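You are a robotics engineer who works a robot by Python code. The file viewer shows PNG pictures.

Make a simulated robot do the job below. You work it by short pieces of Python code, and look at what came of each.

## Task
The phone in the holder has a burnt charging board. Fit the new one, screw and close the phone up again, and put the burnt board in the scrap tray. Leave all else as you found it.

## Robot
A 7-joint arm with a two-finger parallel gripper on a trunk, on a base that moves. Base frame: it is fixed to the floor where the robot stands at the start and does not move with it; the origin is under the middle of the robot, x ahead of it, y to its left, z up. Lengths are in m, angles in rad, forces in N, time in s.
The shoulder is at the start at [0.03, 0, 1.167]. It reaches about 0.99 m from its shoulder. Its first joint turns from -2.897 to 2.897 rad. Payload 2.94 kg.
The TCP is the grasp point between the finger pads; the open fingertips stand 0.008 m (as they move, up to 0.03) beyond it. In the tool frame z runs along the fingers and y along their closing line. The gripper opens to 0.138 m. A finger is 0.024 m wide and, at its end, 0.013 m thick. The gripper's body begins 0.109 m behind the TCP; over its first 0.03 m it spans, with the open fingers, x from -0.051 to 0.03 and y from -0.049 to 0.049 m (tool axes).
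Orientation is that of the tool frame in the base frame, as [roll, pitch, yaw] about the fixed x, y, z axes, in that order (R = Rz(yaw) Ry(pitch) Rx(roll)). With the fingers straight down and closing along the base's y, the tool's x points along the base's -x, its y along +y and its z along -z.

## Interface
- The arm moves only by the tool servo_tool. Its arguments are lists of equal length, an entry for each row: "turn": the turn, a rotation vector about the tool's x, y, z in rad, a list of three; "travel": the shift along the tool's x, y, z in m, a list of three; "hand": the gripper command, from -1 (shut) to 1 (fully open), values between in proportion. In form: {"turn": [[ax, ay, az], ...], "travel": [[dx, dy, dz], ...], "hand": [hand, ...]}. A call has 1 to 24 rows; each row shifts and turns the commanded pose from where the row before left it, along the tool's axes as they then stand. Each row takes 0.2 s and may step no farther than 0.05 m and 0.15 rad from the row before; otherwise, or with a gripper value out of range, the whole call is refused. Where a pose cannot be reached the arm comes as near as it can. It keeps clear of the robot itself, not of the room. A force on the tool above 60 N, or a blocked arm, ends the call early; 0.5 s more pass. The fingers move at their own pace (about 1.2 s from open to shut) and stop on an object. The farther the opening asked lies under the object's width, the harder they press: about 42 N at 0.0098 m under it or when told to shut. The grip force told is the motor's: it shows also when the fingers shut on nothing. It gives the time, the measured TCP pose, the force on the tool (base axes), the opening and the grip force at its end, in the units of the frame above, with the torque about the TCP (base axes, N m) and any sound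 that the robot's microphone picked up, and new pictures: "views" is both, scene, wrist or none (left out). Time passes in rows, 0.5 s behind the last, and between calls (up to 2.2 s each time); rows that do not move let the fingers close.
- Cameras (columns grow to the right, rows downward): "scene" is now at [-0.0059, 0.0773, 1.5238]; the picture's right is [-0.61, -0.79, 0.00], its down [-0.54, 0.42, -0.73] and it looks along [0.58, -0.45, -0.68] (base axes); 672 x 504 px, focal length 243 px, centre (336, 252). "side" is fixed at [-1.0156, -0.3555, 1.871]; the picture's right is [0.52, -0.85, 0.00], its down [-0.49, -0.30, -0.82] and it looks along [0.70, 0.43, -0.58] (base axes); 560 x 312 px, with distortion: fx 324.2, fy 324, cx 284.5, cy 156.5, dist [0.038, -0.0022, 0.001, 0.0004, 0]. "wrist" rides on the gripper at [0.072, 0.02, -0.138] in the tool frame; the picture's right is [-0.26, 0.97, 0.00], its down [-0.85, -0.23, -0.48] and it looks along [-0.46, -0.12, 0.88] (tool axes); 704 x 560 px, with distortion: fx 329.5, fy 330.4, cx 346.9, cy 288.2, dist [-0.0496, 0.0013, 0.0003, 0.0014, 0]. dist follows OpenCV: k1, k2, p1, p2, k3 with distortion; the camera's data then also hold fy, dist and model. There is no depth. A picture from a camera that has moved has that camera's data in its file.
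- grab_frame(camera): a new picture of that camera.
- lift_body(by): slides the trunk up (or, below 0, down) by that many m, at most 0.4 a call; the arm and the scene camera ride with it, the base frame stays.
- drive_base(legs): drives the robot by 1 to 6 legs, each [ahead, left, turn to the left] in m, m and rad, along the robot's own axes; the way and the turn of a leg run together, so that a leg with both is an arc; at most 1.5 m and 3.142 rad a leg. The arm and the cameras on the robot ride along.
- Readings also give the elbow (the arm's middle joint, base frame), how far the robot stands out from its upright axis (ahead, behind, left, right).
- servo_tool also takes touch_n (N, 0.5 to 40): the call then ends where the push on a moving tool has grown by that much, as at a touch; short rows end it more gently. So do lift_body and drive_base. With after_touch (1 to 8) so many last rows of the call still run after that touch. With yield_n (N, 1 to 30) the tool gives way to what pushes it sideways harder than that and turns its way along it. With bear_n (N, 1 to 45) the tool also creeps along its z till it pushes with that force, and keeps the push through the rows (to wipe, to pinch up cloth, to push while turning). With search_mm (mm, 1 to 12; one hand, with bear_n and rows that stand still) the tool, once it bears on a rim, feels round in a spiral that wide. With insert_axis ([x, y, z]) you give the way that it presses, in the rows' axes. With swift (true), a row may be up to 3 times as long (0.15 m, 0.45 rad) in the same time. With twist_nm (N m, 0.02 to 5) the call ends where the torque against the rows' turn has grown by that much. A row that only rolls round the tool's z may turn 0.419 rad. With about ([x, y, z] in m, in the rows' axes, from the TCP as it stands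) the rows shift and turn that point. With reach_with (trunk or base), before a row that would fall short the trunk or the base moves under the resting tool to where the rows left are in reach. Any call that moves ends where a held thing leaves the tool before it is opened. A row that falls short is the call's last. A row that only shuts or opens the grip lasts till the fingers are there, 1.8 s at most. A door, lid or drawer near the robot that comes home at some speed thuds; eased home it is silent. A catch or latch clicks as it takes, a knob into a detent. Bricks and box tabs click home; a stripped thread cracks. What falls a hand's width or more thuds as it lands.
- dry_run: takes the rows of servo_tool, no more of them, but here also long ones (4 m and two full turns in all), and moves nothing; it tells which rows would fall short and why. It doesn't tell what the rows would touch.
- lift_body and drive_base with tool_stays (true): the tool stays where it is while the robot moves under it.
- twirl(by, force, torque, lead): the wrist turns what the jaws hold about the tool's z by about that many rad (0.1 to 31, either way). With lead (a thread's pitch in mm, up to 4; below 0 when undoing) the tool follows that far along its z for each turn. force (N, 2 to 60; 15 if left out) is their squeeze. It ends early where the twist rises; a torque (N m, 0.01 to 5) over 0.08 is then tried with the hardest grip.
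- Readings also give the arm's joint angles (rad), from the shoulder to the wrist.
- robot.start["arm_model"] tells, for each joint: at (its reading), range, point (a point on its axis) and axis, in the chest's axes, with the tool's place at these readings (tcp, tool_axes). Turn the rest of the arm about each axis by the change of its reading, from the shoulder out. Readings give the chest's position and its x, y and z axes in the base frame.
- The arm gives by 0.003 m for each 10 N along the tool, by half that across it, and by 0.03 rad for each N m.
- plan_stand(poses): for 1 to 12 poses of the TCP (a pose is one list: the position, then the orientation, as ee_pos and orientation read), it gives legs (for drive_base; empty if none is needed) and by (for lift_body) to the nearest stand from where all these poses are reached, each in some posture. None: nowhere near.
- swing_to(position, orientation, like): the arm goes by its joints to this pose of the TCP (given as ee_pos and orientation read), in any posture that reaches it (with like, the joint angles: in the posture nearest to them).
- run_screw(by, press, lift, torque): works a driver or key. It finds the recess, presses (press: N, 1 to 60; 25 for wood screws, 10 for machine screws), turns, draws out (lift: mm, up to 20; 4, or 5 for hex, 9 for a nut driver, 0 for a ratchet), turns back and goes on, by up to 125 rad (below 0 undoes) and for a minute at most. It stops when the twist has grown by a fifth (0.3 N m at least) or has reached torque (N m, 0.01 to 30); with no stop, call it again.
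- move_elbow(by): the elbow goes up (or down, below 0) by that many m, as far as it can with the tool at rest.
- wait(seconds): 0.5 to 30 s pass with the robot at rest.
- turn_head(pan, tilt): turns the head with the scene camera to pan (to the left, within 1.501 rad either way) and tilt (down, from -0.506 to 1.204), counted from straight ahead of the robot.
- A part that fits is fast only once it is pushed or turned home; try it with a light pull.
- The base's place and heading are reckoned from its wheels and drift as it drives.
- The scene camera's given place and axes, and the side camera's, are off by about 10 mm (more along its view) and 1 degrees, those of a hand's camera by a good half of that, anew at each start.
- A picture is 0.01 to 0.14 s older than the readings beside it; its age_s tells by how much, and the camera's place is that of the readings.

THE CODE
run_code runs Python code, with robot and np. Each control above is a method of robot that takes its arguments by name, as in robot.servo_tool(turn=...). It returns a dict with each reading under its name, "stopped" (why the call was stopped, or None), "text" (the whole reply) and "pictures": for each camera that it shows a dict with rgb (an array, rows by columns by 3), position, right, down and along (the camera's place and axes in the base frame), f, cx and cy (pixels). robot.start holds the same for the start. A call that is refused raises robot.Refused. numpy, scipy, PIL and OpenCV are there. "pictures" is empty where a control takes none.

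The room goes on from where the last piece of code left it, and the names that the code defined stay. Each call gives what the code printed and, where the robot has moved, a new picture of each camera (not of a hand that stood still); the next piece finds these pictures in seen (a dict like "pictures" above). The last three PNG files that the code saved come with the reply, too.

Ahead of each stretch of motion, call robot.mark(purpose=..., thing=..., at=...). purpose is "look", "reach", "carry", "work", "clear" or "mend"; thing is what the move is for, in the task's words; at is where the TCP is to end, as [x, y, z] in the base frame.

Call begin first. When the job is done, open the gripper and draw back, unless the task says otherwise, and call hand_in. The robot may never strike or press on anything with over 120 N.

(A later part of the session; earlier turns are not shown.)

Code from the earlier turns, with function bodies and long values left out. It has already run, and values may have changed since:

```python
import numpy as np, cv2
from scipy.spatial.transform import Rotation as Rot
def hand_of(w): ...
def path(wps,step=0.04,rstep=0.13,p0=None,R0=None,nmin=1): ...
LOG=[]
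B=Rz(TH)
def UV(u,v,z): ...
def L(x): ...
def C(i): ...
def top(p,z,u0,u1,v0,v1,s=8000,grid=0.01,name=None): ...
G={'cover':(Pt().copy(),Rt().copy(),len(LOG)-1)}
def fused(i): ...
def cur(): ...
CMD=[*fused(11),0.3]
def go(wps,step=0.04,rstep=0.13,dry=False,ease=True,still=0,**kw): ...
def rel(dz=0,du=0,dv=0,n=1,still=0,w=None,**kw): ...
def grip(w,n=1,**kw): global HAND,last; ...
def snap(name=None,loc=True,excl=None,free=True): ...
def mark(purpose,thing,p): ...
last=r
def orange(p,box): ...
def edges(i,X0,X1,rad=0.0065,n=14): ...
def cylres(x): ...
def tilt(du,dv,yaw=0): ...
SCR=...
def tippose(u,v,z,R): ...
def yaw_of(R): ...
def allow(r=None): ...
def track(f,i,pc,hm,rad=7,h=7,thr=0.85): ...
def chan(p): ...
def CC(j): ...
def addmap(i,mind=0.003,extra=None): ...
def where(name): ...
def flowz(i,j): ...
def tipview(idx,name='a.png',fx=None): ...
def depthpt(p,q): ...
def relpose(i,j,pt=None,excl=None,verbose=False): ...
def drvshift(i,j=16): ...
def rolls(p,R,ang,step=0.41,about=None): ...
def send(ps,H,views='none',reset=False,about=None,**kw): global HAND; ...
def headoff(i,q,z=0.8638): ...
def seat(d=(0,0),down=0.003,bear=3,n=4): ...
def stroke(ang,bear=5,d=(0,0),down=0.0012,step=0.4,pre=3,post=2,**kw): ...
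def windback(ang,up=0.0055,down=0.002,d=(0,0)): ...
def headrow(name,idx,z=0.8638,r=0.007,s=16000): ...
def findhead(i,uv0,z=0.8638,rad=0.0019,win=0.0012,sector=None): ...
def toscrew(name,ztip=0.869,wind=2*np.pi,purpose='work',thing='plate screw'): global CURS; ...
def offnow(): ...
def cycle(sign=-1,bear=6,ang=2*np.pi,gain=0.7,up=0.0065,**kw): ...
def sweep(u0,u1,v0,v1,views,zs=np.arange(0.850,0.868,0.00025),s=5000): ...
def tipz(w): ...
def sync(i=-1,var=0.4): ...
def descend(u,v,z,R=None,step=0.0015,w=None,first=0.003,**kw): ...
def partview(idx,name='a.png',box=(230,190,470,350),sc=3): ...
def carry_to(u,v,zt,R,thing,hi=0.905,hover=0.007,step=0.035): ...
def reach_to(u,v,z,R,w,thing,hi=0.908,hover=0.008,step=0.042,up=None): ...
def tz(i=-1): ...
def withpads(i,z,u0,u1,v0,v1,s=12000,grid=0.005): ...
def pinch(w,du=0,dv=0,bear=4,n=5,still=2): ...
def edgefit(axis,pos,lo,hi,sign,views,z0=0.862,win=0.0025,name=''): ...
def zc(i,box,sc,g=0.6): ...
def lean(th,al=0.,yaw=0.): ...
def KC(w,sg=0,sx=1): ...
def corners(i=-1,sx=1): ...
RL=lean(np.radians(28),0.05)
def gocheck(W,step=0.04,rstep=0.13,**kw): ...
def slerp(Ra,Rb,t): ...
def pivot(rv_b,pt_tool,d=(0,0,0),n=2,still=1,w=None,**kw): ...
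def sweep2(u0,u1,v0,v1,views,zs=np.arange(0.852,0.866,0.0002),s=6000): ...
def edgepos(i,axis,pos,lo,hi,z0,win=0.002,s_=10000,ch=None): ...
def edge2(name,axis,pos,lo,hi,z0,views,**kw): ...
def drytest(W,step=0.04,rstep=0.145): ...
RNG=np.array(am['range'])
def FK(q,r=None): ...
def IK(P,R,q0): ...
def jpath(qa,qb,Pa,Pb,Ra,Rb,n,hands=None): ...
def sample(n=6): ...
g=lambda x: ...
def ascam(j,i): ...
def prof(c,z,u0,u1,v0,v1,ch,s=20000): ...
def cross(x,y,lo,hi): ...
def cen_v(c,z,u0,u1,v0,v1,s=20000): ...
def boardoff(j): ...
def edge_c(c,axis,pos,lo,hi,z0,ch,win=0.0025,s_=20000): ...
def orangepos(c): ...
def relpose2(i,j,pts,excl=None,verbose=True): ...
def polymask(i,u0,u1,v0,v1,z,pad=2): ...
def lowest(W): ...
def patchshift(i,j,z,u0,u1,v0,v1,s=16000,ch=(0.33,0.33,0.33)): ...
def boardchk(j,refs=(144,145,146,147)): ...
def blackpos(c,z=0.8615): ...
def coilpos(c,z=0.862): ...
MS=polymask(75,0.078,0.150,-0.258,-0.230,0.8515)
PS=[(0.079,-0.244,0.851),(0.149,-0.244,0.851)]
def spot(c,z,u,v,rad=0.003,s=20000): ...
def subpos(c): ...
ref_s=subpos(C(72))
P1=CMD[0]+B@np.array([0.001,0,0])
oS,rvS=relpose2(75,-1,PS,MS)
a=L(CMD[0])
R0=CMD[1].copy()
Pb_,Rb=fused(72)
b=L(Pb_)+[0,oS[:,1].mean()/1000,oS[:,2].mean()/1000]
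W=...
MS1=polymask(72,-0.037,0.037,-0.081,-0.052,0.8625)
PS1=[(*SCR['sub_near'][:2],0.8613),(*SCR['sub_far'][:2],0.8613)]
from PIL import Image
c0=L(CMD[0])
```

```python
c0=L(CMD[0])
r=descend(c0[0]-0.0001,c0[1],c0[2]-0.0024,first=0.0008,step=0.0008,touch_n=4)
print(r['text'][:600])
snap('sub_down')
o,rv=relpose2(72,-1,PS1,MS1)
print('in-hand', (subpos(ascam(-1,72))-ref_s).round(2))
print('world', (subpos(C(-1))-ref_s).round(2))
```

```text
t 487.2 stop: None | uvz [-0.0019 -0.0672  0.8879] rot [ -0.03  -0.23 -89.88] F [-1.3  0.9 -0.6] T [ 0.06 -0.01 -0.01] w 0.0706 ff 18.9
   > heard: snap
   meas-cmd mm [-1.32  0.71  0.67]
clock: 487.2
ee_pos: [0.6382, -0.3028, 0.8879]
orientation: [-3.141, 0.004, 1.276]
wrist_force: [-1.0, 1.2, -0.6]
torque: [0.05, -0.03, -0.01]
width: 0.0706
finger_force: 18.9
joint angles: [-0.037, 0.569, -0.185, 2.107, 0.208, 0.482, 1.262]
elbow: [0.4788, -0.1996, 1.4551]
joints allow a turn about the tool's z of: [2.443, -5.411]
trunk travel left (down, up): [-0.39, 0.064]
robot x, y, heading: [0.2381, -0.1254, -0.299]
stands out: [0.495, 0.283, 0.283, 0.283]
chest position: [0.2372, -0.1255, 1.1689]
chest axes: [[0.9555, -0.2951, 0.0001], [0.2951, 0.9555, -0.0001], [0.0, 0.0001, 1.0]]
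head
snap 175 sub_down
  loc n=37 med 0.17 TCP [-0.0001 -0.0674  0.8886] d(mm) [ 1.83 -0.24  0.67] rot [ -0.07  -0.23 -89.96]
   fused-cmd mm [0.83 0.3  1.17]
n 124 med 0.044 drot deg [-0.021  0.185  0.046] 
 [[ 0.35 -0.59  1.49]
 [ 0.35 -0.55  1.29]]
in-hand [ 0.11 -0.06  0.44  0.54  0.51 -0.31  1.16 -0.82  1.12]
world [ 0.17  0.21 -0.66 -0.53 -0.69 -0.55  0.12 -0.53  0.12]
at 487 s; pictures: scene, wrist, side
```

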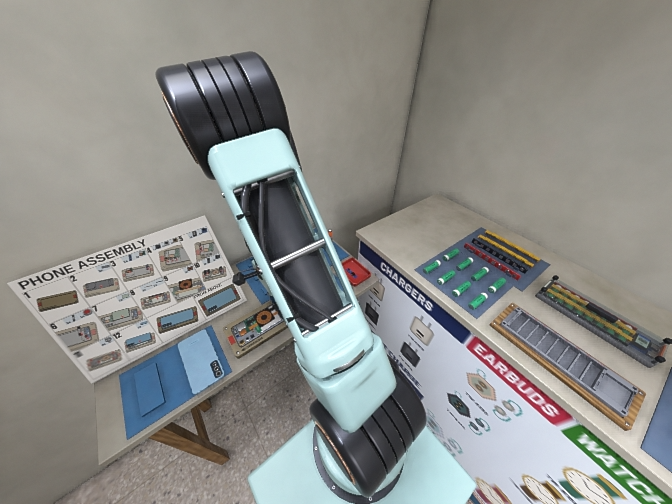

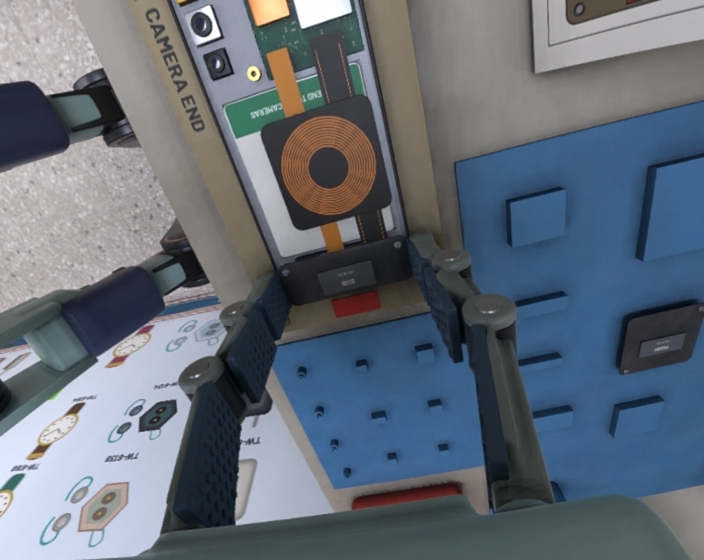

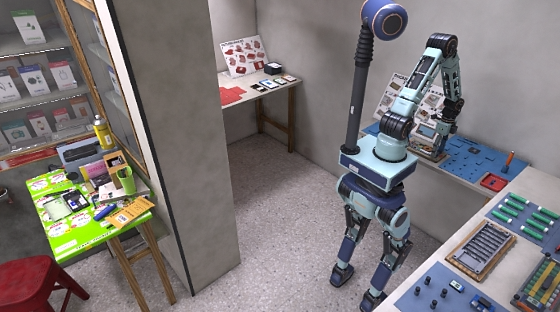

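```python
mark('work','SUB plate',UV(-0.0004,-0.0672,0.8870))
r=rel(dz=-0.0018,n=3,still=1,touch_n=5)
snap('sub_down2')
o,rv=relpose2(72,-1,PS1,MS1)
print('in-hand', (subpos(ascam(-1,72))-ref_s).round(2))
print('world', (subpos(C(-1))-ref_s).round(2))
```

```text
t 488.6 stop: stopped in row 4: the force on the tool changed by as much as was asked; the commanded pose now lies on the row's line, as far along as the tool got | uvz [-0.0022 -0.0672  0.8875] rot [  0.26   0.   -89.94] F [-1.5 -0.6 -0.4] T [ 0.09 -0.07  0.02] w 0.0706 ff 18.8
snap 176 sub_down2
  loc n=38 med 0.13 TCP [-0.0004 -0.0673  0.8878] d(mm) [ 1.83 -0.13  0.29] rot [  0.21  -0.   -89.94]
   fused-cmd mm [0.52 0.41 0.39]
n 124 med 0.058 drot deg [ 0.197 -0.139  0.059] 
 [[ 0.07 -0.36  0.47]
 [ 0.07 -0.3   0.62]]
in-hand [ 0.04 -0.02  0.46  0.52  0.49 -0.17  0.51 -0.44  0.5 ]
world [ 0.02  0.07 -0.08 -0.03 -0.08 -0.27 -0.02 -0.37 -0.05]
at 489 s; pictures: scene, wrist, side
```

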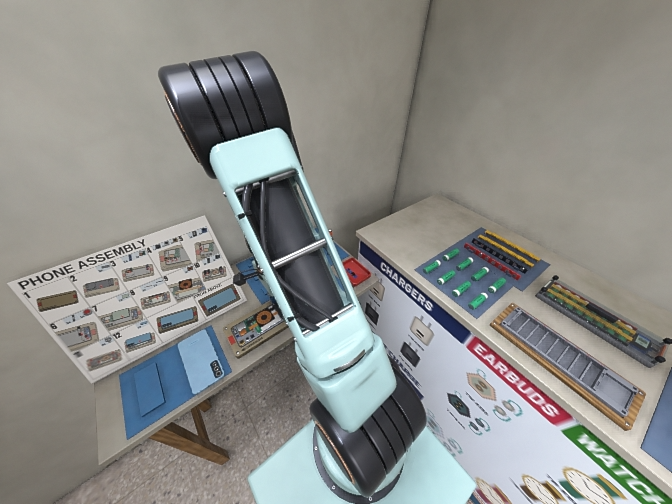

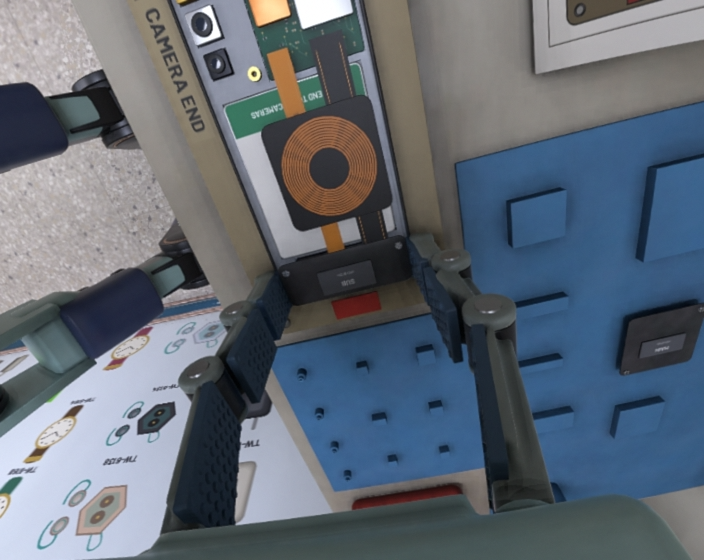

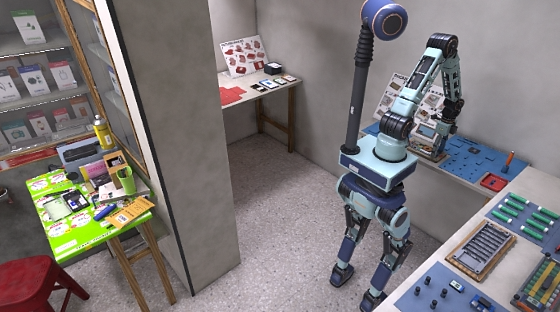

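```python
print(LOG[95].keys())
for i in (71,72,91,92,93,94,95,96,97):
    print(i,LOG[i].get('name'),L(fused(i)[0]),LOG[i].get('w'),LOG[i].get('q'))
print(G.keys())
```

```text
dict_keys(['position', 'right', 'down', 'along', 'f', 'cx', 'cy', 'fy', 'dist', 'model', 'age_s', 'rgb', 'Rt', 'Pt', 'w', 'name', 'raw', 'ch'])
71 touch holder [-0.0002 -0.0674  0.8829] 0.0807 None
72 SUB gripped [-0.0004 -0.0669  0.8873] 0.0707 None
91 lean near [0.0036 0.0559 0.8911] 0.0522 None
92 lean grip [0.0036 0.0564 0.891 ] 0.0512 None
93 MAIN lifted [0.0044 0.0567 0.9005] 0.0512 None
94 MAIN over rest [ 0.1879 -0.1785  0.8857] 0.0512 None
95 MAIN on rest [ 0.1887 -0.1785  0.8796] 0.0512 None
96 MAIN released [ 0.1884 -0.1796  0.8805] 0.0568 None
97 over coil [ 0.009  -0.0175  0.8988] 0.0568 None
dict_keys(['cover', 'cover_rest', 'driver', 'driver2', 'sub', 'sub_rest', 'sub_rel', 'main', 'main_rest', 'coil', 'coil_rest', 'black', 'black_rest', 'orange', 'orange_rest', 'board'])
at 489 s; pictures: none, as the robot has not moved
```

```python
Image.fromarray(np.vstack([np.hstack([LOG[92]['rgb'],LOG[93]['rgb']]),np.hstack([LOG[95]['rgb'],LOG[96]['rgb']])])).save('a.png')
for i in (91,92,93,94,95,96): print(i,corners(i))
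qa=np.array(last['joint_angles']) if 'joint_angles' in last else None
print(last.keys())
print(G['main_rest'], RL)
```

```text
91 [array([0.0069, 0.0285, 0.8605]), array([0.0068, 0.0806, 0.8584])]
92 [array([0.007 , 0.0295, 0.8604]), array([0.0069, 0.0806, 0.8583])]
93 [array([0.0076, 0.0298, 0.8699]), array([0.0076, 0.0809, 0.8678])]
94 [array([ 0.1913, -0.2057,  0.8554]), array([ 0.1912, -0.1545,  0.8527])]
95 [array([ 0.1921, -0.2057,  0.8494]), array([ 0.1921, -0.1546,  0.8466])]
96 [array([ 0.1916, -0.2097,  0.8506]), array([ 0.1915, -0.153 ,  0.8475])]
dict_keys(['stopped', 'text', 'clock', 'ee_pos', 'orientation', 'wrist_force', 'torque', 'width', 'finger_force', 'joint angles', 'elbow', "joints allow a turn about the tool's z of", 'trunk travel left (down, up)', 'robot x, y, heading', 'stands out', 'chest position', 'chest axes', 'head pan, tilt', 'stopped in row 4', 'pictures'])
((array([ 0.788 , -0.465 ,  0.8796]), array([[-0.8502,  0.2928,  0.4375],
       [ 0.234 ,  0.9546, -0.1842],
       [-0.4716, -0.0542, -0.8801]])), 0.0512, 95) [[-0.8512  0.2921  0.436 ]
 [ 0.2358  0.9551 -0.1795]
 [-0.4689 -0.05   -0.8818]]
at 489 s; pictures: a.png
```

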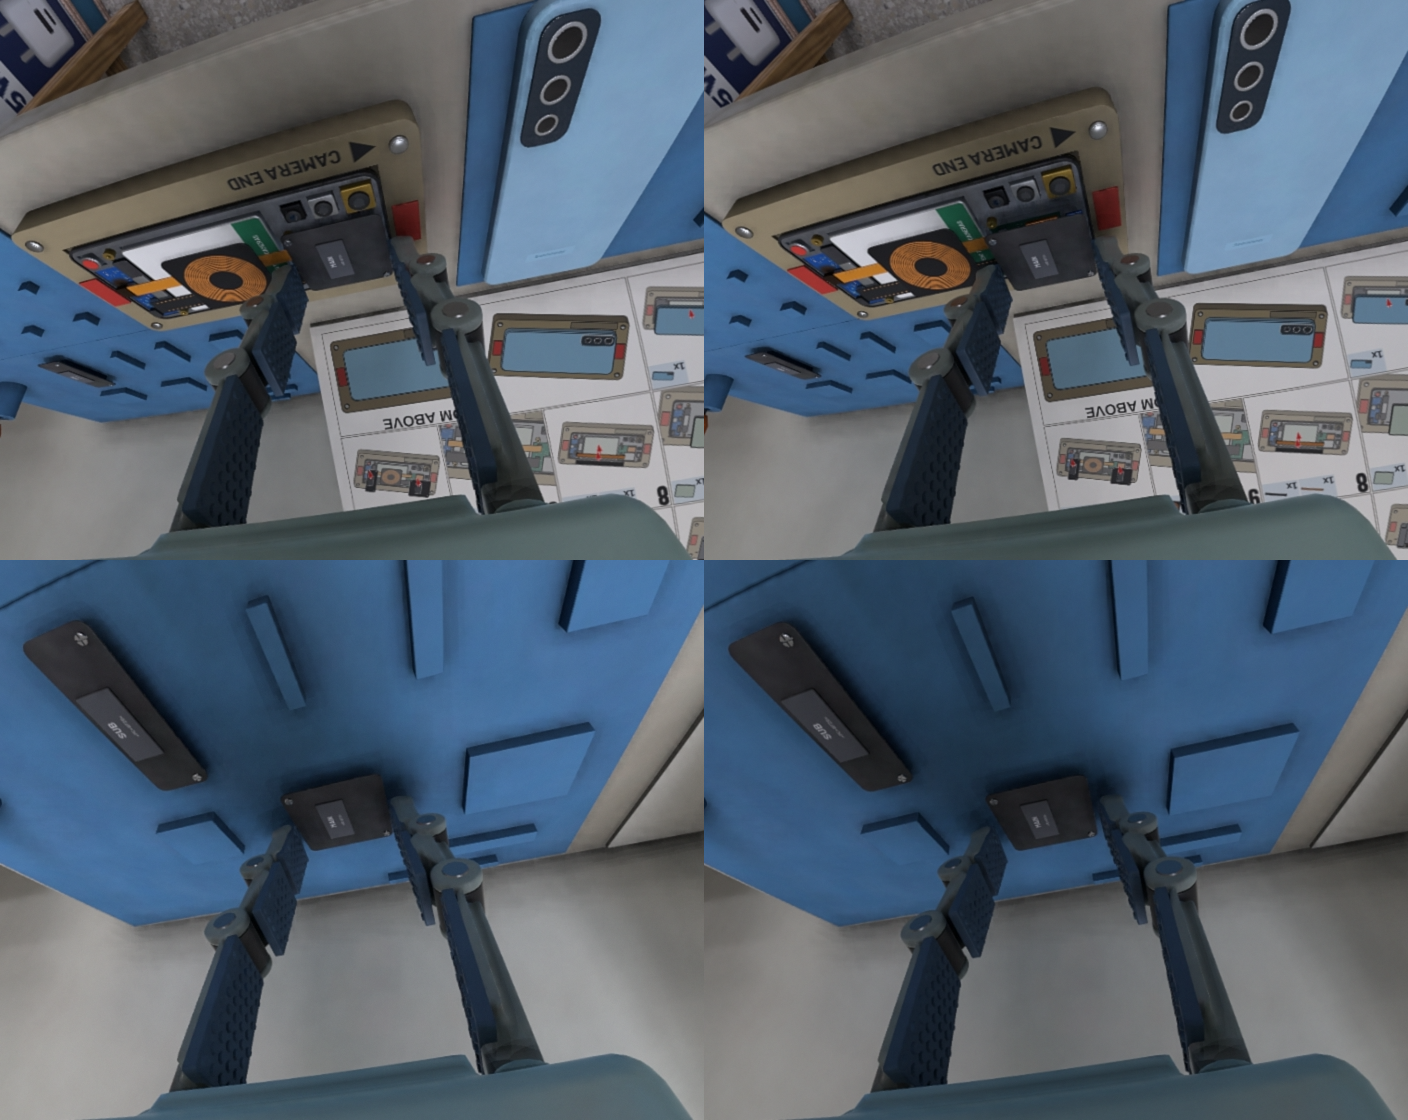

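```python
mark('clear','SUB plate',UV(-0.0005,-0.0673,0.905))
c0=L(CMD[0])
r=grip(0.0785,1)
Pm=G['main_rest'][0]
qa=np.array(last['joint angles'])
qb=IK(Pm+[0,0,0.02],RL,np.array([-0.5,0.6,-0.3,2.2,0,0.0,0.0]))
print(qa,qb, FK(qb)[0],Pm)
snap('sub_open')
print('world', (subpos(C(-1))-ref_s).round(2))
```

```text
t 489.2 stop: None | uvz [-0.0021 -0.0671  0.8876] rot [  0.26   0.   -89.94] F [-0.3  0.2 -0.2] T [0.01 0.01 0.01] w 0.0785 ff 0.0
   > mean force: [-0.43, 0.06, -0.16]
Traceback (most recent call last):
  File "code182", line 6, in <module>
    qb=IK(Pm+[0,0,0.02],RL,np.array([-0.5,0.6,-0.3,2.2,0,0.0,0.0]))
          ~~^~~~~~~~~~~
TypeError: can only concatenate tuple (not "list") to tuple
at 489 s; pictures: scene, wrist, side
```

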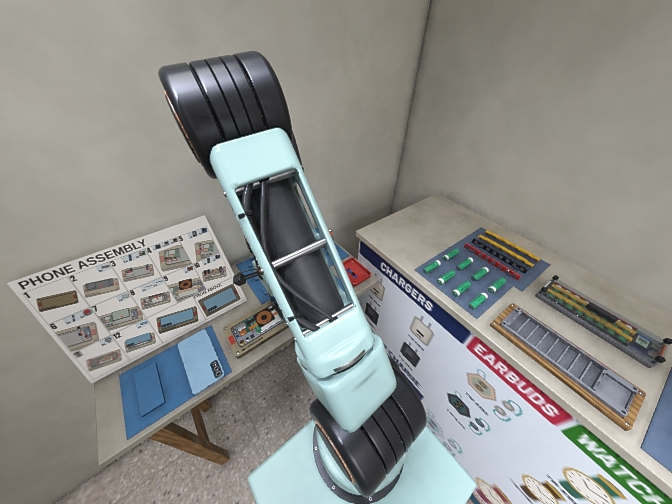

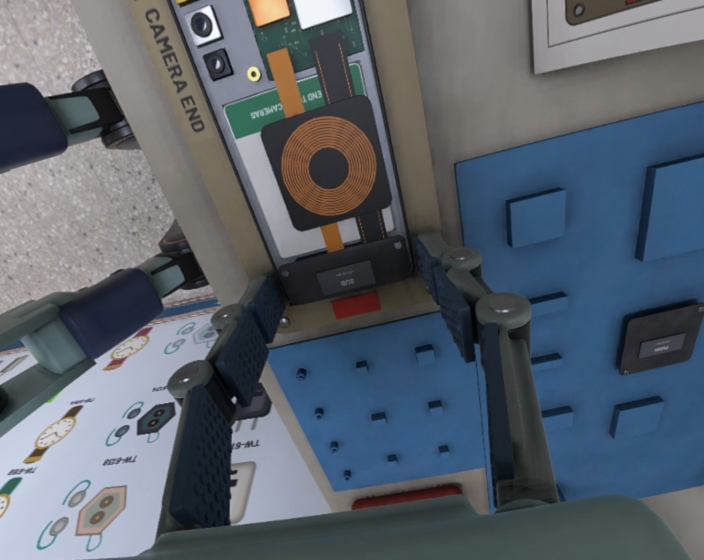

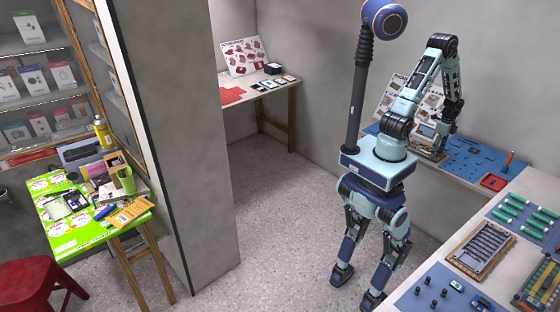

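```python
snap('sub_open')
print('world', (subpos(C(-1))-ref_s).round(2))
Pm,Rm=G['main_rest'][0]
qa=np.array(last['joint angles'])
qb=IK(Pm+[0,0,0.02],RL,qa)
print(qa,qb, FK(qb)[0],Pm, RNG.T)
c0=L(CMD[0]);R0=CMD[1]
P1=UV(c0[0],c0[1],c0[2]+0.001);P2=UV(c0[0],c0[1],c0[2]+0.005);P3=UV(c0[0]+0.003,c0[1]-0.003,c0[2]+0.018)
Pt_=UV(0.1880,-0.1788,0.8796+0.010)
W=[(P1,R0),(P2,R0),(P3,R0),(UV(0.165,-0.168,0.905),slerp(R0,RL,0.9),hand_of(0.057)),(Pt_,RL,hand_of(0.057))]
print(drytest(W)); print(lowest(W))
ps,H=path(W,0.04,0.145,CMD[0],CMD[1]);q=qa
for p,R in ps:
    q=IK(p,R,q);print(L(p).round(3),q.round(2), lowest([(p,R)]))
```

```text
snap 177 sub_open
  loc n=39 med 0.14 TCP [-0.0002 -0.0674  0.8879] d(mm) [ 1.87 -0.23  0.35] rot [  0.24   0.02 -89.93]
   fused-cmd mm [0.75 0.37 0.55]
world [-0.02  0.01  0.    0.03  0.04 -0.4  -0.04 -0.4   0.01]
[-0.028  0.567 -0.178  2.112  0.215  0.475  1.251] [ 0.5364  0.7654  0.293   1.8076 -0.5645  0.1324  0.157 ] [ 0.788  -0.465   0.8996] [ 0.788  -0.465   0.8796] [[-2.8623 -1.4661 -2.5656  0.0349 -2.8623 -2.0071 -3.002 ]
 [ 2.8623  2.0595  2.5656  2.5656  2.8623  2.0071  3.002 ]]
(16, 'every row is in reach')
[np.float64(0.8613), np.float64(0.8653), np.float64(0.8783), np.float64(0.873), np.float64(0.8561)]
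[-0.001 -0.068  0.888] [-0.04  0.57 -0.19  2.11  0.21  0.48  1.26] [np.float64(0.8613)]
[-0.001 -0.068  0.892] [-0.04  0.56 -0.19  2.11  0.21  0.49  1.26] [np.float64(0.8653)]
[ 0.002 -0.071  0.905] [-0.04  0.53 -0.2   2.1   0.19  0.53  1.27] [np.float64(0.8783)]
[ 0.017 -0.08   0.905] [-0.04  0.54 -0.19  2.08  0.14  0.5   1.19] [np.float64(0.8766)]
[ 0.032 -0.088  0.905] [-0.02  0.55 -0.18  2.06  0.09  0.47  1.11] [np.float64(0.8751)]
[ 0.047 -0.097  0.905] [-0.01  0.56 -0.17  2.04  0.04  0.43  1.02] [np.float64(0.8738)]
[ 0.061 -0.106  0.905] [ 0.02  0.57 -0.15  2.02 -0.01  0.39  0.94] [np.float64(0.8729)]
[ 0.076 -0.115  0.905] [ 0.05  0.58 -0.13  2.01 -0.06  0.35  0.84] [np.float64(0.8724)]
[ 0.091 -0.124  0.905] [ 0.09  0.6  -0.1   1.99 -0.11  0.31  0.75] [np.float64(0.8721)]
[ 0.106 -0.133  0.905] [ 0.13  0.61 -0.06  1.98 -0.17  0.26  0.65] [np.float64(0.8722)]
[ 0.121 -0.141  0.905] [ 0.19  0.63 -0.02  1.96 -0.22  0.22  0.55] [np.float64(0.8727)]
[ 0.135 -0.15   0.905] [ 0.26  0.64  0.04  1.94 -0.28  0.19  0.44] [np.float64(0.8735)]
[ 0.15  -0.159  0.905] [ 0.33  0.67  0.1   1.91 -0.34  0.16  0.34] [np.float64(0.8746)]
[ 0.165 -0.168  0.905] [ 0.42  0.7   0.18  1.88 -0.4   0.14  0.23] [np.float64(0.8749)]
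[ 0.177 -0.173  0.897] [ 0.46  0.74  0.21  1.84 -0.45  0.12  0.16] [np.float64(0.8662)]
[ 0.188 -0.179  0.89 ] [ 0.51  0.78  0.26  1.81 -0.5   0.11  0.1 ] [np.float64(0.8575)]
at 489 s; pictures: scene, wrist, side
```

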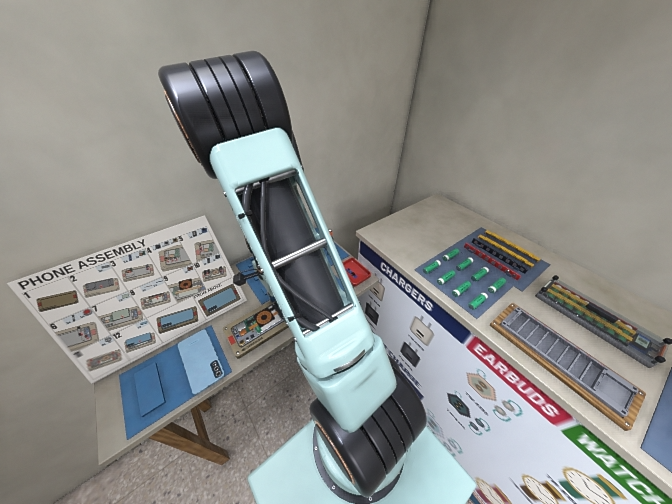

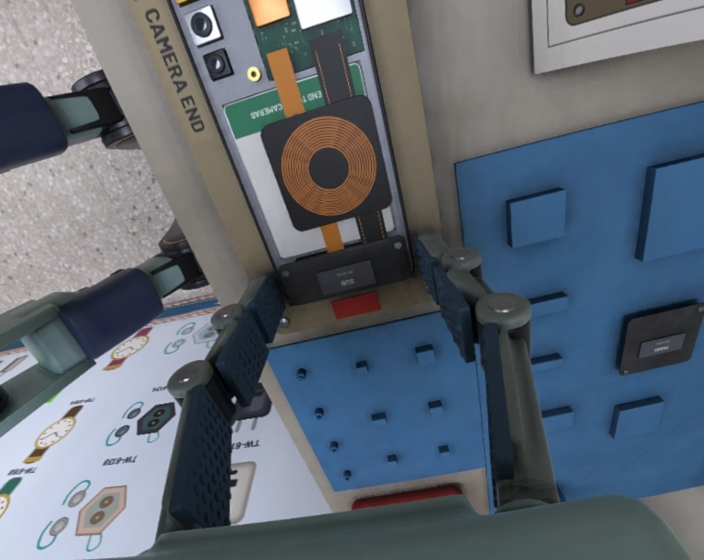

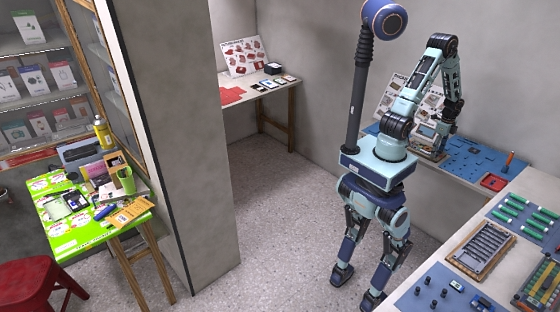

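```python
r=go(W[:3],ease=False)
mark('reach','MAIN plate',Pm)
r=go(W[3:],0.04,0.145)
print(last['joint angles'])
snap('over MAIN rest')
Image.fromarray(np.hstack([LOG[96]['rgb'],LOG[-1]['rgb']])).save('a.png')
```

```text
t 490.2 stop: None | uvz [ 0.0019 -0.0711  0.9071] rot [  0.32   0.   -89.94] F [ 0.3 -0.7  0. ] T [0.02 0.02 0.02] w 0.0785 ff 0.0
   meas-cmd mm [-0.2  -0.33  1.7 ]
t 493.5 stop: None | uvz [ 0.1879 -0.1778  0.8888] rot [ -3.13 -28.07   1.27] F [ 0.6 -1.4 -0.4] T [ 0.    0.03 -0.02] w 0.0575 ff 0.1
   meas-cmd mm [-0.07  1.   -0.8 ]
[0.497, 0.784, 0.244, 1.805, -0.452, 0.099, 0.063]
snap 178 over MAIN rest
  loc n=4 med 0.30 TCP [ 0.1886 -0.1781  0.889 ] d(mm) [ 0.65 -0.27  0.16] rot [ -3.1  -28.14   1.2 ]
   fused-cmd mm [ 0.61  0.34 -0.33]
at 494 s; pictures: scene, wrist, side, a.png
```

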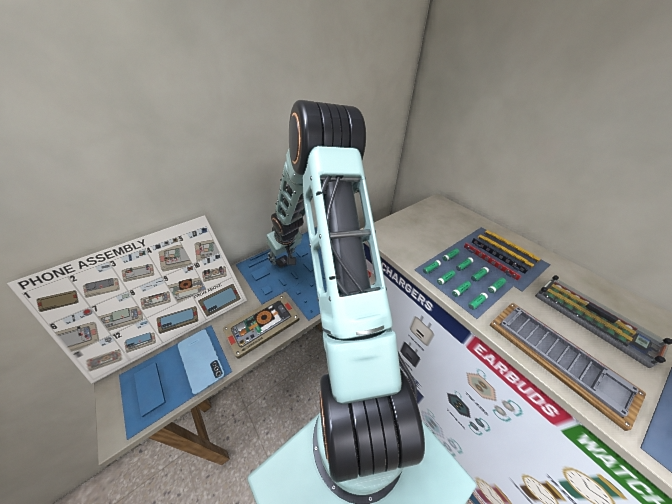

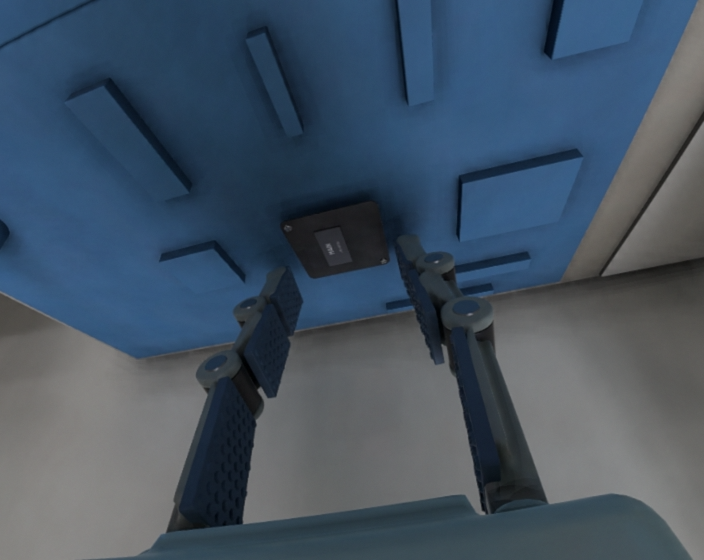

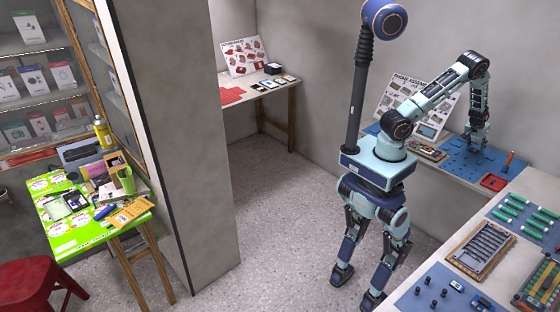

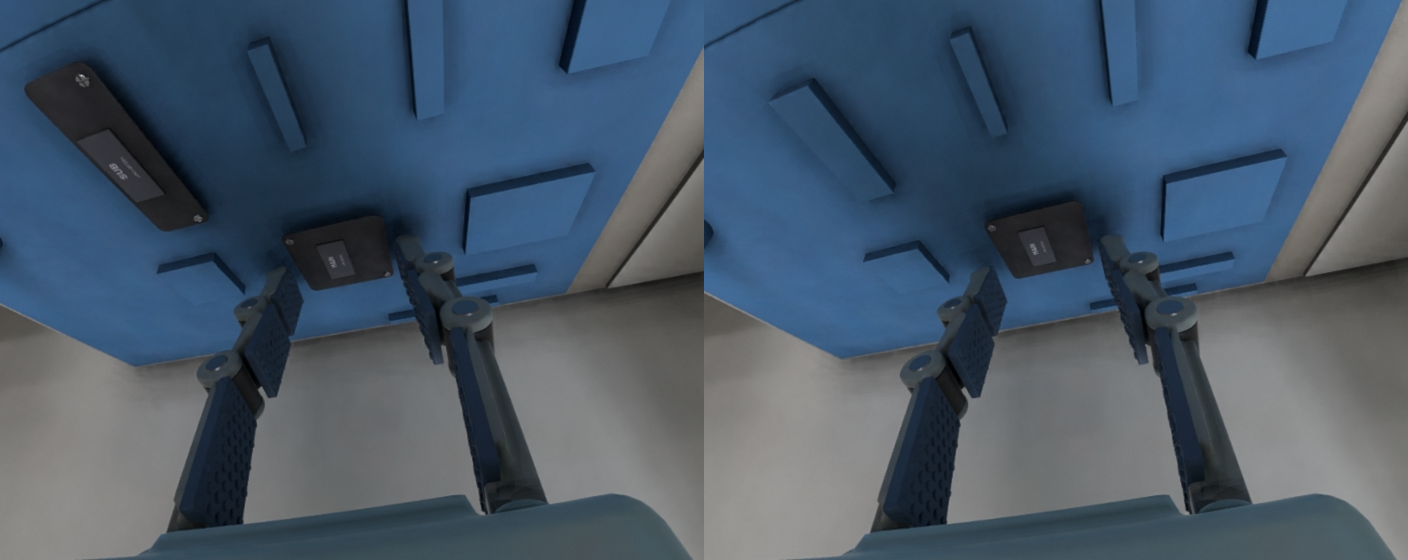

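```python
MM=polymask(95,0.05,0.125,-0.26,-0.2,0.852)
t=[top(C(i),0.8516,0.16,0.23,-0.215,-0.145,s=8000) if False else None for i in (95,)]
```

```text
at 494 s; pictures: none, as the robot has not moved
```

```python
o,rv=relpose2(95,-1,[(0.192,-0.2057,0.85),(0.192,-0.1546,0.85)],MM)
o,rv=relpose2(95,96,[(0.192,-0.2057,0.85),(0.192,-0.1546,0.85)],MM)
br=lambda im:np.clip(im.astype('f4')*1.9,0,255).astype('u1')
ims=[br(top(c,0.8622,-0.025,0.045,0.02,0.09,7000,0.01)) for c in (C(92),ascam(93,92),ascam(95,92))]
ims2=[br(top(C(i),0.8514,0.16,0.23,-0.215,-0.145,7000,0.01)) for i in (95,96,-1)]
Image.fromarray(np.vstack([np.hstack(ims),np.hstack(ims2)])).save('a.png')
```

```text
n 26 med 0.208 drot deg [ 0.205  0.116 -0.251] 
 [[-0.19  0.84  9.28]
 [ 0.03  0.84  9.46]]
n 26 med 0.09 drot deg [-0.     0.001  0.029] 
 [[-0.42 -0.19 -0.14]
 [-0.44 -0.19 -0.14]]
at 494 s; pictures: a.png
```

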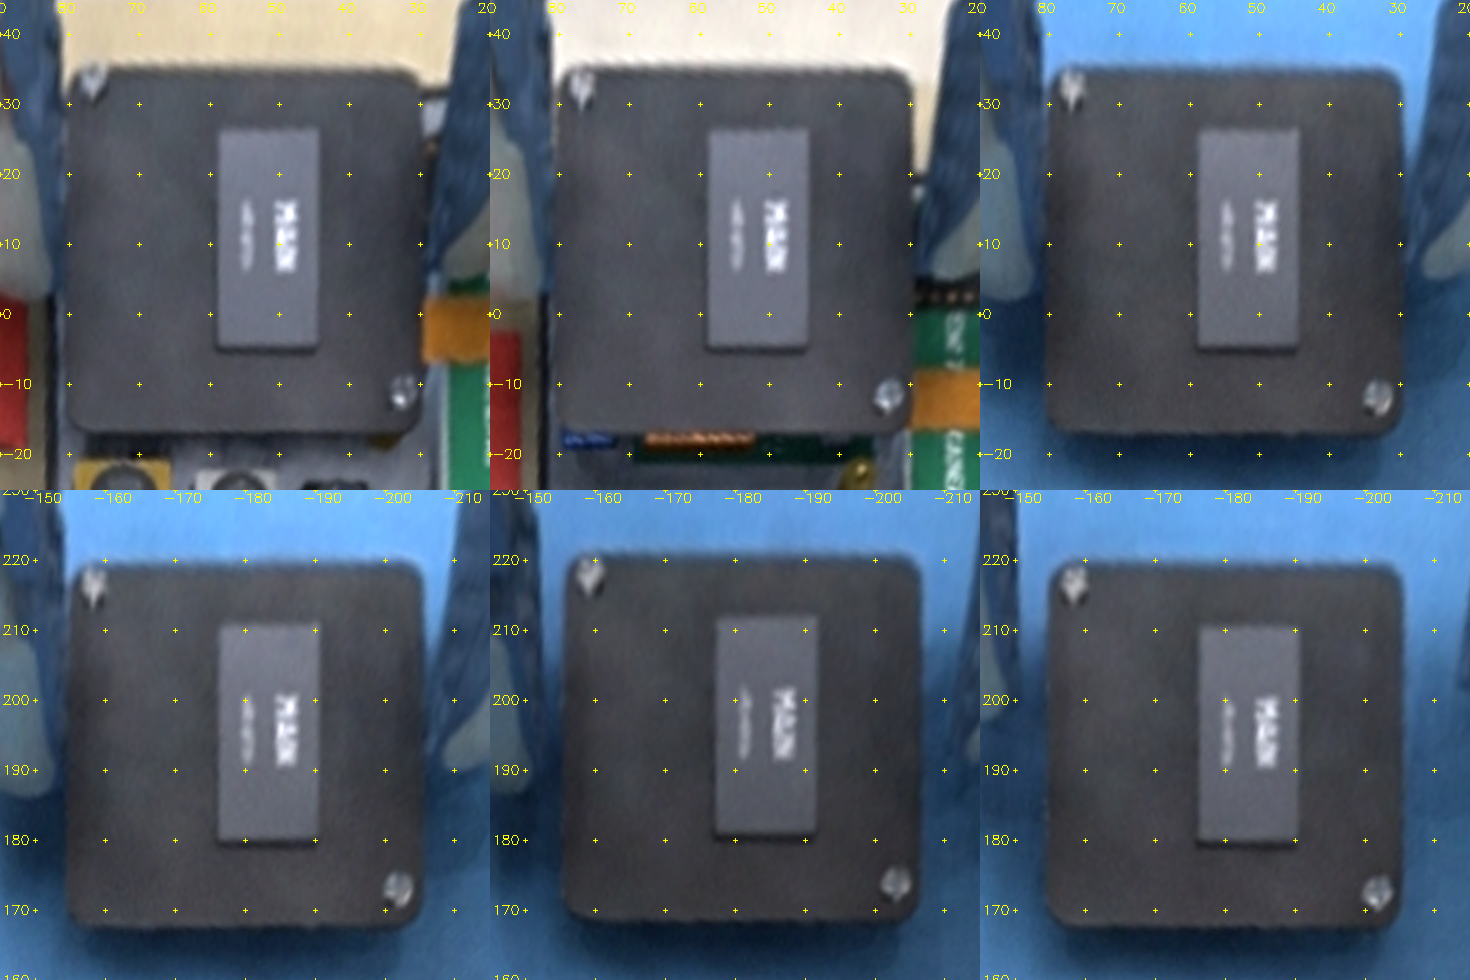

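```python
def mainpos(c):
    g=[1,1,1];z=0.8622;bl=[0,0,1]
    e=[edge_c(c,1,0.0585,-0.002,0.008,z,g,win=0.002),edge_c(c,1,0.0585,0.014,0.024,z,g,win=0.002),edge_c(c,1,0.0443,-0.002,0.008,z,g,win=0.002),edge_c(c,1,0.0443,0.014,0.024,z,g,win=0.002),edge_c(c,0,0.0265,0.046,0.057,z,g,win=0.003),edge_c(c,0,-0.0046,0.046,0.057,z,g,win=0.003)]
    return np.array([(e[4]+e[5])/2,e[4]-e[5],np.mean(e[:4]),(e[0]+e[1]-e[2]-e[3])/2,(e[1]+e[3]-e[0]-e[2])/2,*spot(c,z,-0.0113,0.0325),*spot(c,z,0.033,0.0768)])*1000
ref_m=mainpos(C(92));print(ref_m.round(2))
for j in (91,93,94,95,96): print(j,(mainpos(ascam(j,92))-ref_m).round(2))
PM1=[(0.192,-0.2057,0.85),(0.192,-0.1546,0.85)]
c0=L(CMD[0])
Rn=Rot.from_rotvec(B@np.radians([-0.2,-0.1,0.2])).as_matrix()@CMD[1]
r=descend(c0[0]+0.0001,c0[1]-0.0006,c0[2]-0.0078,R=Rn,first=0.004,step=0.002,touch_n=4)
snap('at MAIN rest')
o,rv=relpose2(95,-1,PM1,MM)
print((mainpos(ascam(-1,92))-ref_m).round(2))
```

```text
[ 10.97  30.77  51.66  14.21  -0.1  -11.61  32.61  34.31  76.92]
91 [ 0.12  0.08  0.52  0.05 -0.05  0.64  0.11  0.09  0.34]
93 [-0.   -0.01 -0.02  0.01  0.03 -0.06  0.57 -0.51  0.23]
94 [-0.05 -0.01 -0.   -0.    0.01 -0.27  0.5  -0.67  0.17]
95 [-0.04 -0.04 -0.02  0.04  0.07 -0.23  0.43 -0.62  0.14]
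96 [ 0.33  0.01  0.31  0.01  0.02  0.07  0.89 -0.59  0.29]
t 494.5 stop: None | uvz [ 0.1904 -0.1795  0.8808] rot [ -3.01 -28.13   1.73] F [1.1 0.5 1.4] T [-0.02  0.    0.03] w 0.0575 ff 0.1
   meas-cmd mm [ 2.37 -0.52 -0.69]
snap 179 at MAIN rest
  loc n=5 med 0.20 TCP [ 0.1903 -0.1794  0.881 ] d(mm) [-0.16  0.12  0.19] rot [ -3.03 -28.16   1.69]
   fused-cmd mm [ 1.51 -0.25 -0.3 ]
n 26 med 0.131 drot deg [ 0.324 -0.087  0.214] 
 [[ 0.93 -0.58  1.49]
 [ 0.74 -0.58  1.78]]
[-2.74  0.1   1.17 -0.2  -0.08 -1.07 -0.83 -0.43  0.01]
at 495 s; pictures: scene, wrist, side
```

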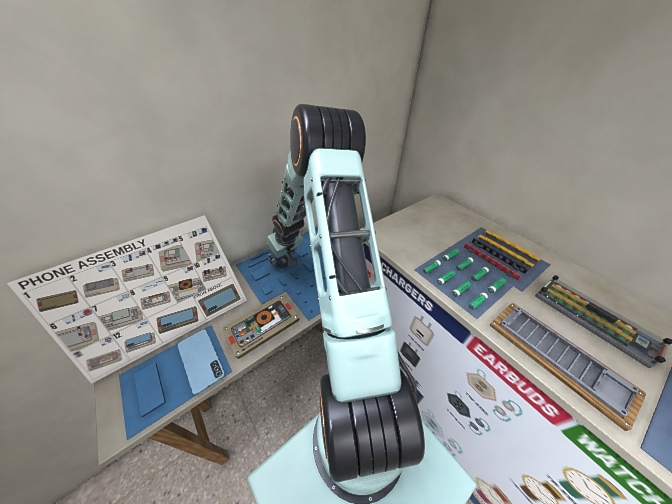

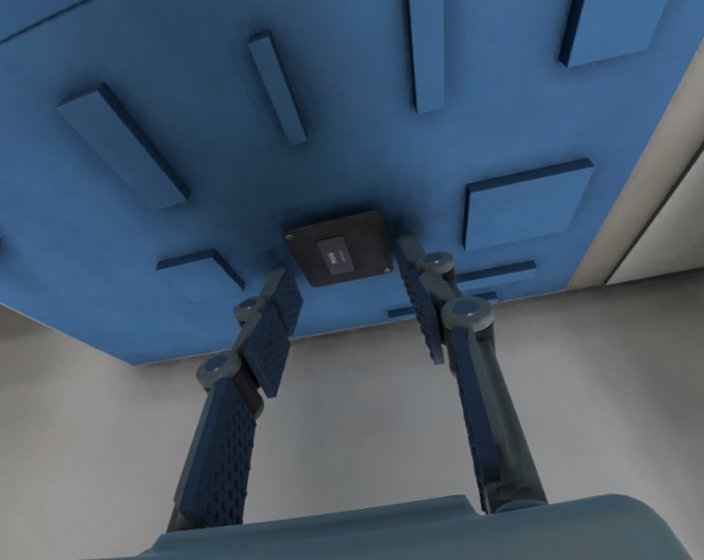

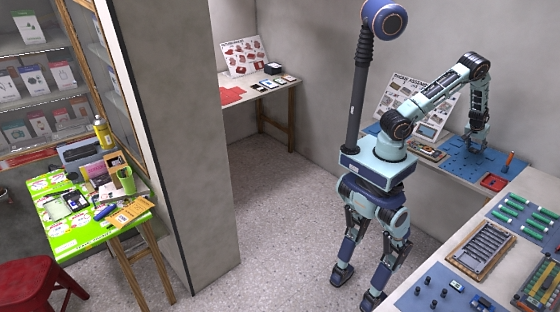

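```python
r=rel(dz=-0.0016,du=-0.0007,dv=0.0005,n=2,still=1,touch_n=4)
snap('at MAIN rest2')
o,rv=relpose2(95,-1,PM1,MM)
print((mainpos(ascam(-1,92))-ref_m).round(2))
```

```text
t 495.3 stop: None | uvz [ 0.1877 -0.1773  0.8792] rot [ -3.01 -28.13   1.73] F [ 0.6 -1.  -0.5] T [0.01 0.02 0.03] w 0.0575 ff 0.0
   meas-cmd mm [-0.42  1.42 -0.49]
snap 180 at MAIN rest2
  loc n=5 med 0.32 TCP [ 0.1877 -0.1787  0.8793] d(mm) [ 0.08 -1.43  0.14] rot [ -3.14 -28.15   1.64]
   fused-cmd mm [-0.24 -0.37 -0.23]
n 26 med 0.132 drot deg [ 0.302 -0.051  0.175] 
 [[-0.61  0.09 -0.68]
 [-0.77  0.09 -0.41]]
[ 1.07  0.06 -0.09  0.05 -0.05  0.67  0.45 -0.24 -0.14]
at 495 s; pictures: scene, wrist, side
```

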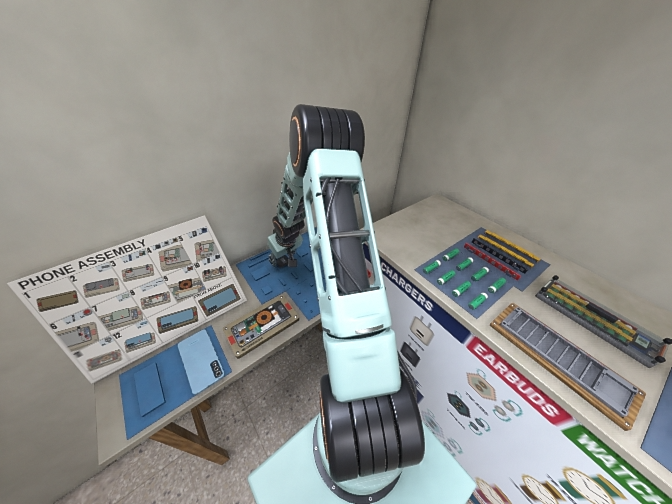

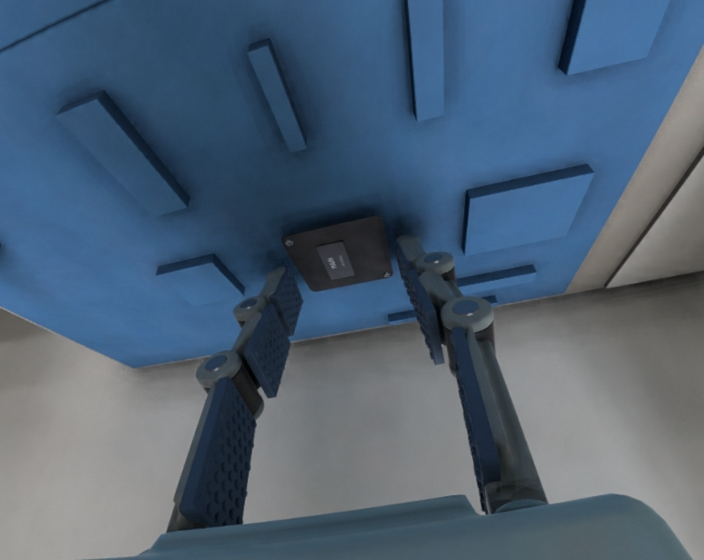

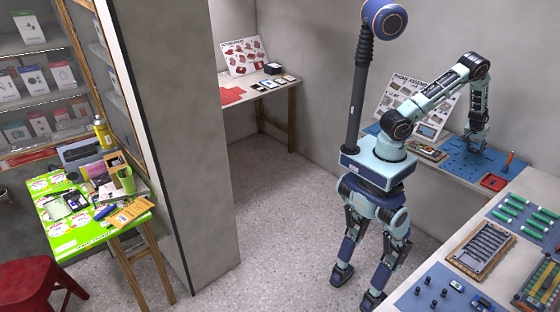

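```python
r=grip(0.0485,1)
snap('MAIN regripped')
print((mainpos(ascam(-1,92))-ref_m).round(2))
if abs(r['width']-0.0512)<0.0008:
    mark('carry','MAIN plate',UV(0.0036,0.0564,0.891))
    c0=L(CMD[0]);R0=CMD[1]
    r=go([(UV(c0[0],c0[1],c0[2]+0.002),R0),(UV(c0[0],c0[1],c0[2]+0.010),R0)],ease=False)
    snap('MAIN up')
    print((mainpos(ascam(-1,92))-ref_m).round(2))
    W=[(UV(0.17,-0.162,0.900),RL),(UV(0.035,-0.015,0.908),RL),(UV(0.007,0.046,0.906),RL),(UV(0.0029,0.0564,0.8995),RL)]
    print(drytest(W),last['joint angles'])
```

```text
t 495.9 stop: None | uvz [ 0.1877 -0.1773  0.8792] rot [ -3.01 -28.13   1.73] F [-0.1 -0.2 -0.2] T [0.01 0.01 0.03] w 0.0513 ff 10.1
   > mean force: [0.2, -0.09, -0.15]
snap 181 MAIN regripped
  loc n=5 med 0.23 TCP [ 0.1877 -0.1787  0.8793] d(mm) [ 0.09 -1.44  0.14] rot [ -3.12 -28.15   1.62]
   fused-cmd mm [-0.23 -0.38 -0.23]
[ 1.33  0.2  -0.11  0.04 -0.06  0.5   0.45 -0.13 -0.48]
t 497.5 stop: None | uvz [ 0.1882 -0.1772  0.8903] rot [ -3.13 -28.02   1.79] F [ 0.7 -0.1  0.2] T [-0.02  0.04 -0.04] w 0.0513 ff 10.2
   meas-cmd mm [0.19 1.12 0.73]
snap 182 MAIN up
  loc n=4 med 0.91 TCP [ 0.1877 -0.1781  0.8896] d(mm) [-0.42 -0.87 -0.68] rot [ -3.2  -28.02   1.78]
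   fused-cmd mm [-0.27  0.   -0.12]
[ 1.33  0.18 -0.13  0.06 -0.03  0.59  0.53 -0.18 -0.47]
(9, 'every row is in reach') [0.508, 0.782, 0.253, 1.808, -0.454, 0.101, 0.054]
at 497 s; pictures: scene, wrist, side
```

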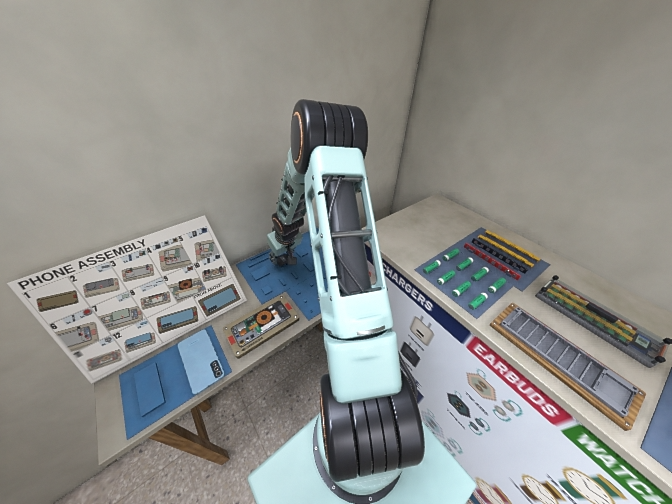

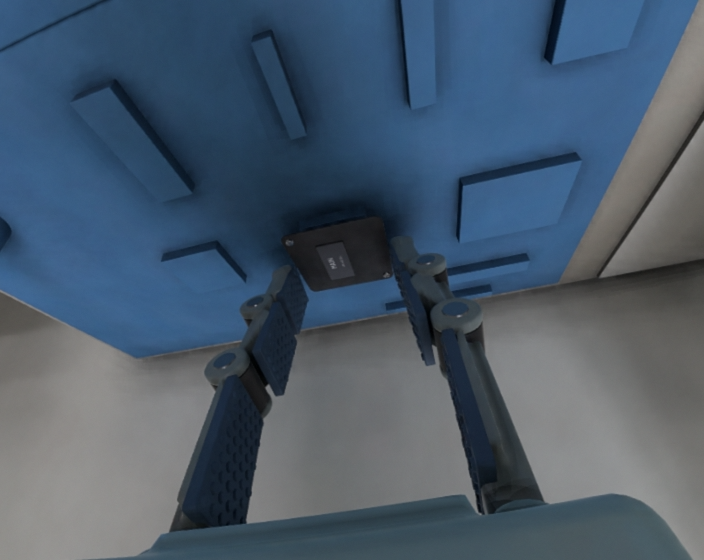

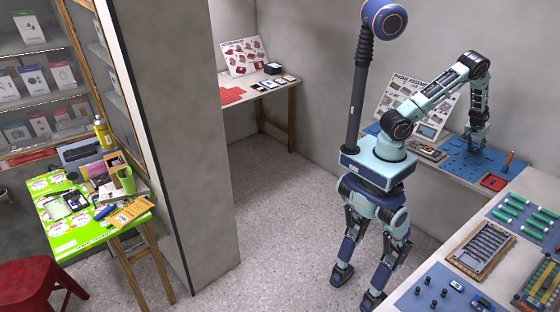

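```python
r=go(W,0.035)
print(last['joint angles'])
snap('MAIN over seat')
print((mainpos(ascam(-1,92))-ref_m).round(2))
PM2=[(-0.013,0.0335,0.8613),(0.0306,0.0766,0.8613)]
MM2=polymask(92,-0.03,0.045,0.022,0.088,0.862)|polymask(92,-0.04,0.05,-0.085,-0.045,0.862)|polymask(92,-0.03,0.04,-0.045,0.03,0.862)
o,rv=relpose2(92,-1,PM2,MM2)
Image.fromarray(np.hstack([LOG[93]['rgb'],LOG[-1]['rgb']])).save('a.png')
```

```text
t 500.3 stop: None | uvz [0.004  0.0557 0.8984] rot [ -3.53 -27.79   1.39] F [ 1.3 -0.2  0. ] T [-0.01  0.02  0.01] w 0.0513 ff 9.7
   meas-cmd mm [ 1.08 -0.69 -1.1 ]
[-0.623, 0.499, -0.353, 2.473, 0.164, -0.253, 0.169]
snap 183 MAIN over seat
  loc n=35 med 0.17 TCP [0.0036 0.0552 0.8984] d(mm) [-0.35 -0.54  0.03] rot [ -3.57 -27.8    1.37]
   fused-cmd mm [ 0.35 -0.98 -0.68]
[ 1.21  0.2  -0.11 -0.   -0.06  0.67  0.66 -0.37 -0.33]
n 194 med 0.058 drot deg [-0.688  0.24  -0.395] 
 [[-0.19 -1.54  7.46]
 [ 0.1  -1.84  6.76]]
at 500 s; pictures: scene, wrist, side, a.png
```

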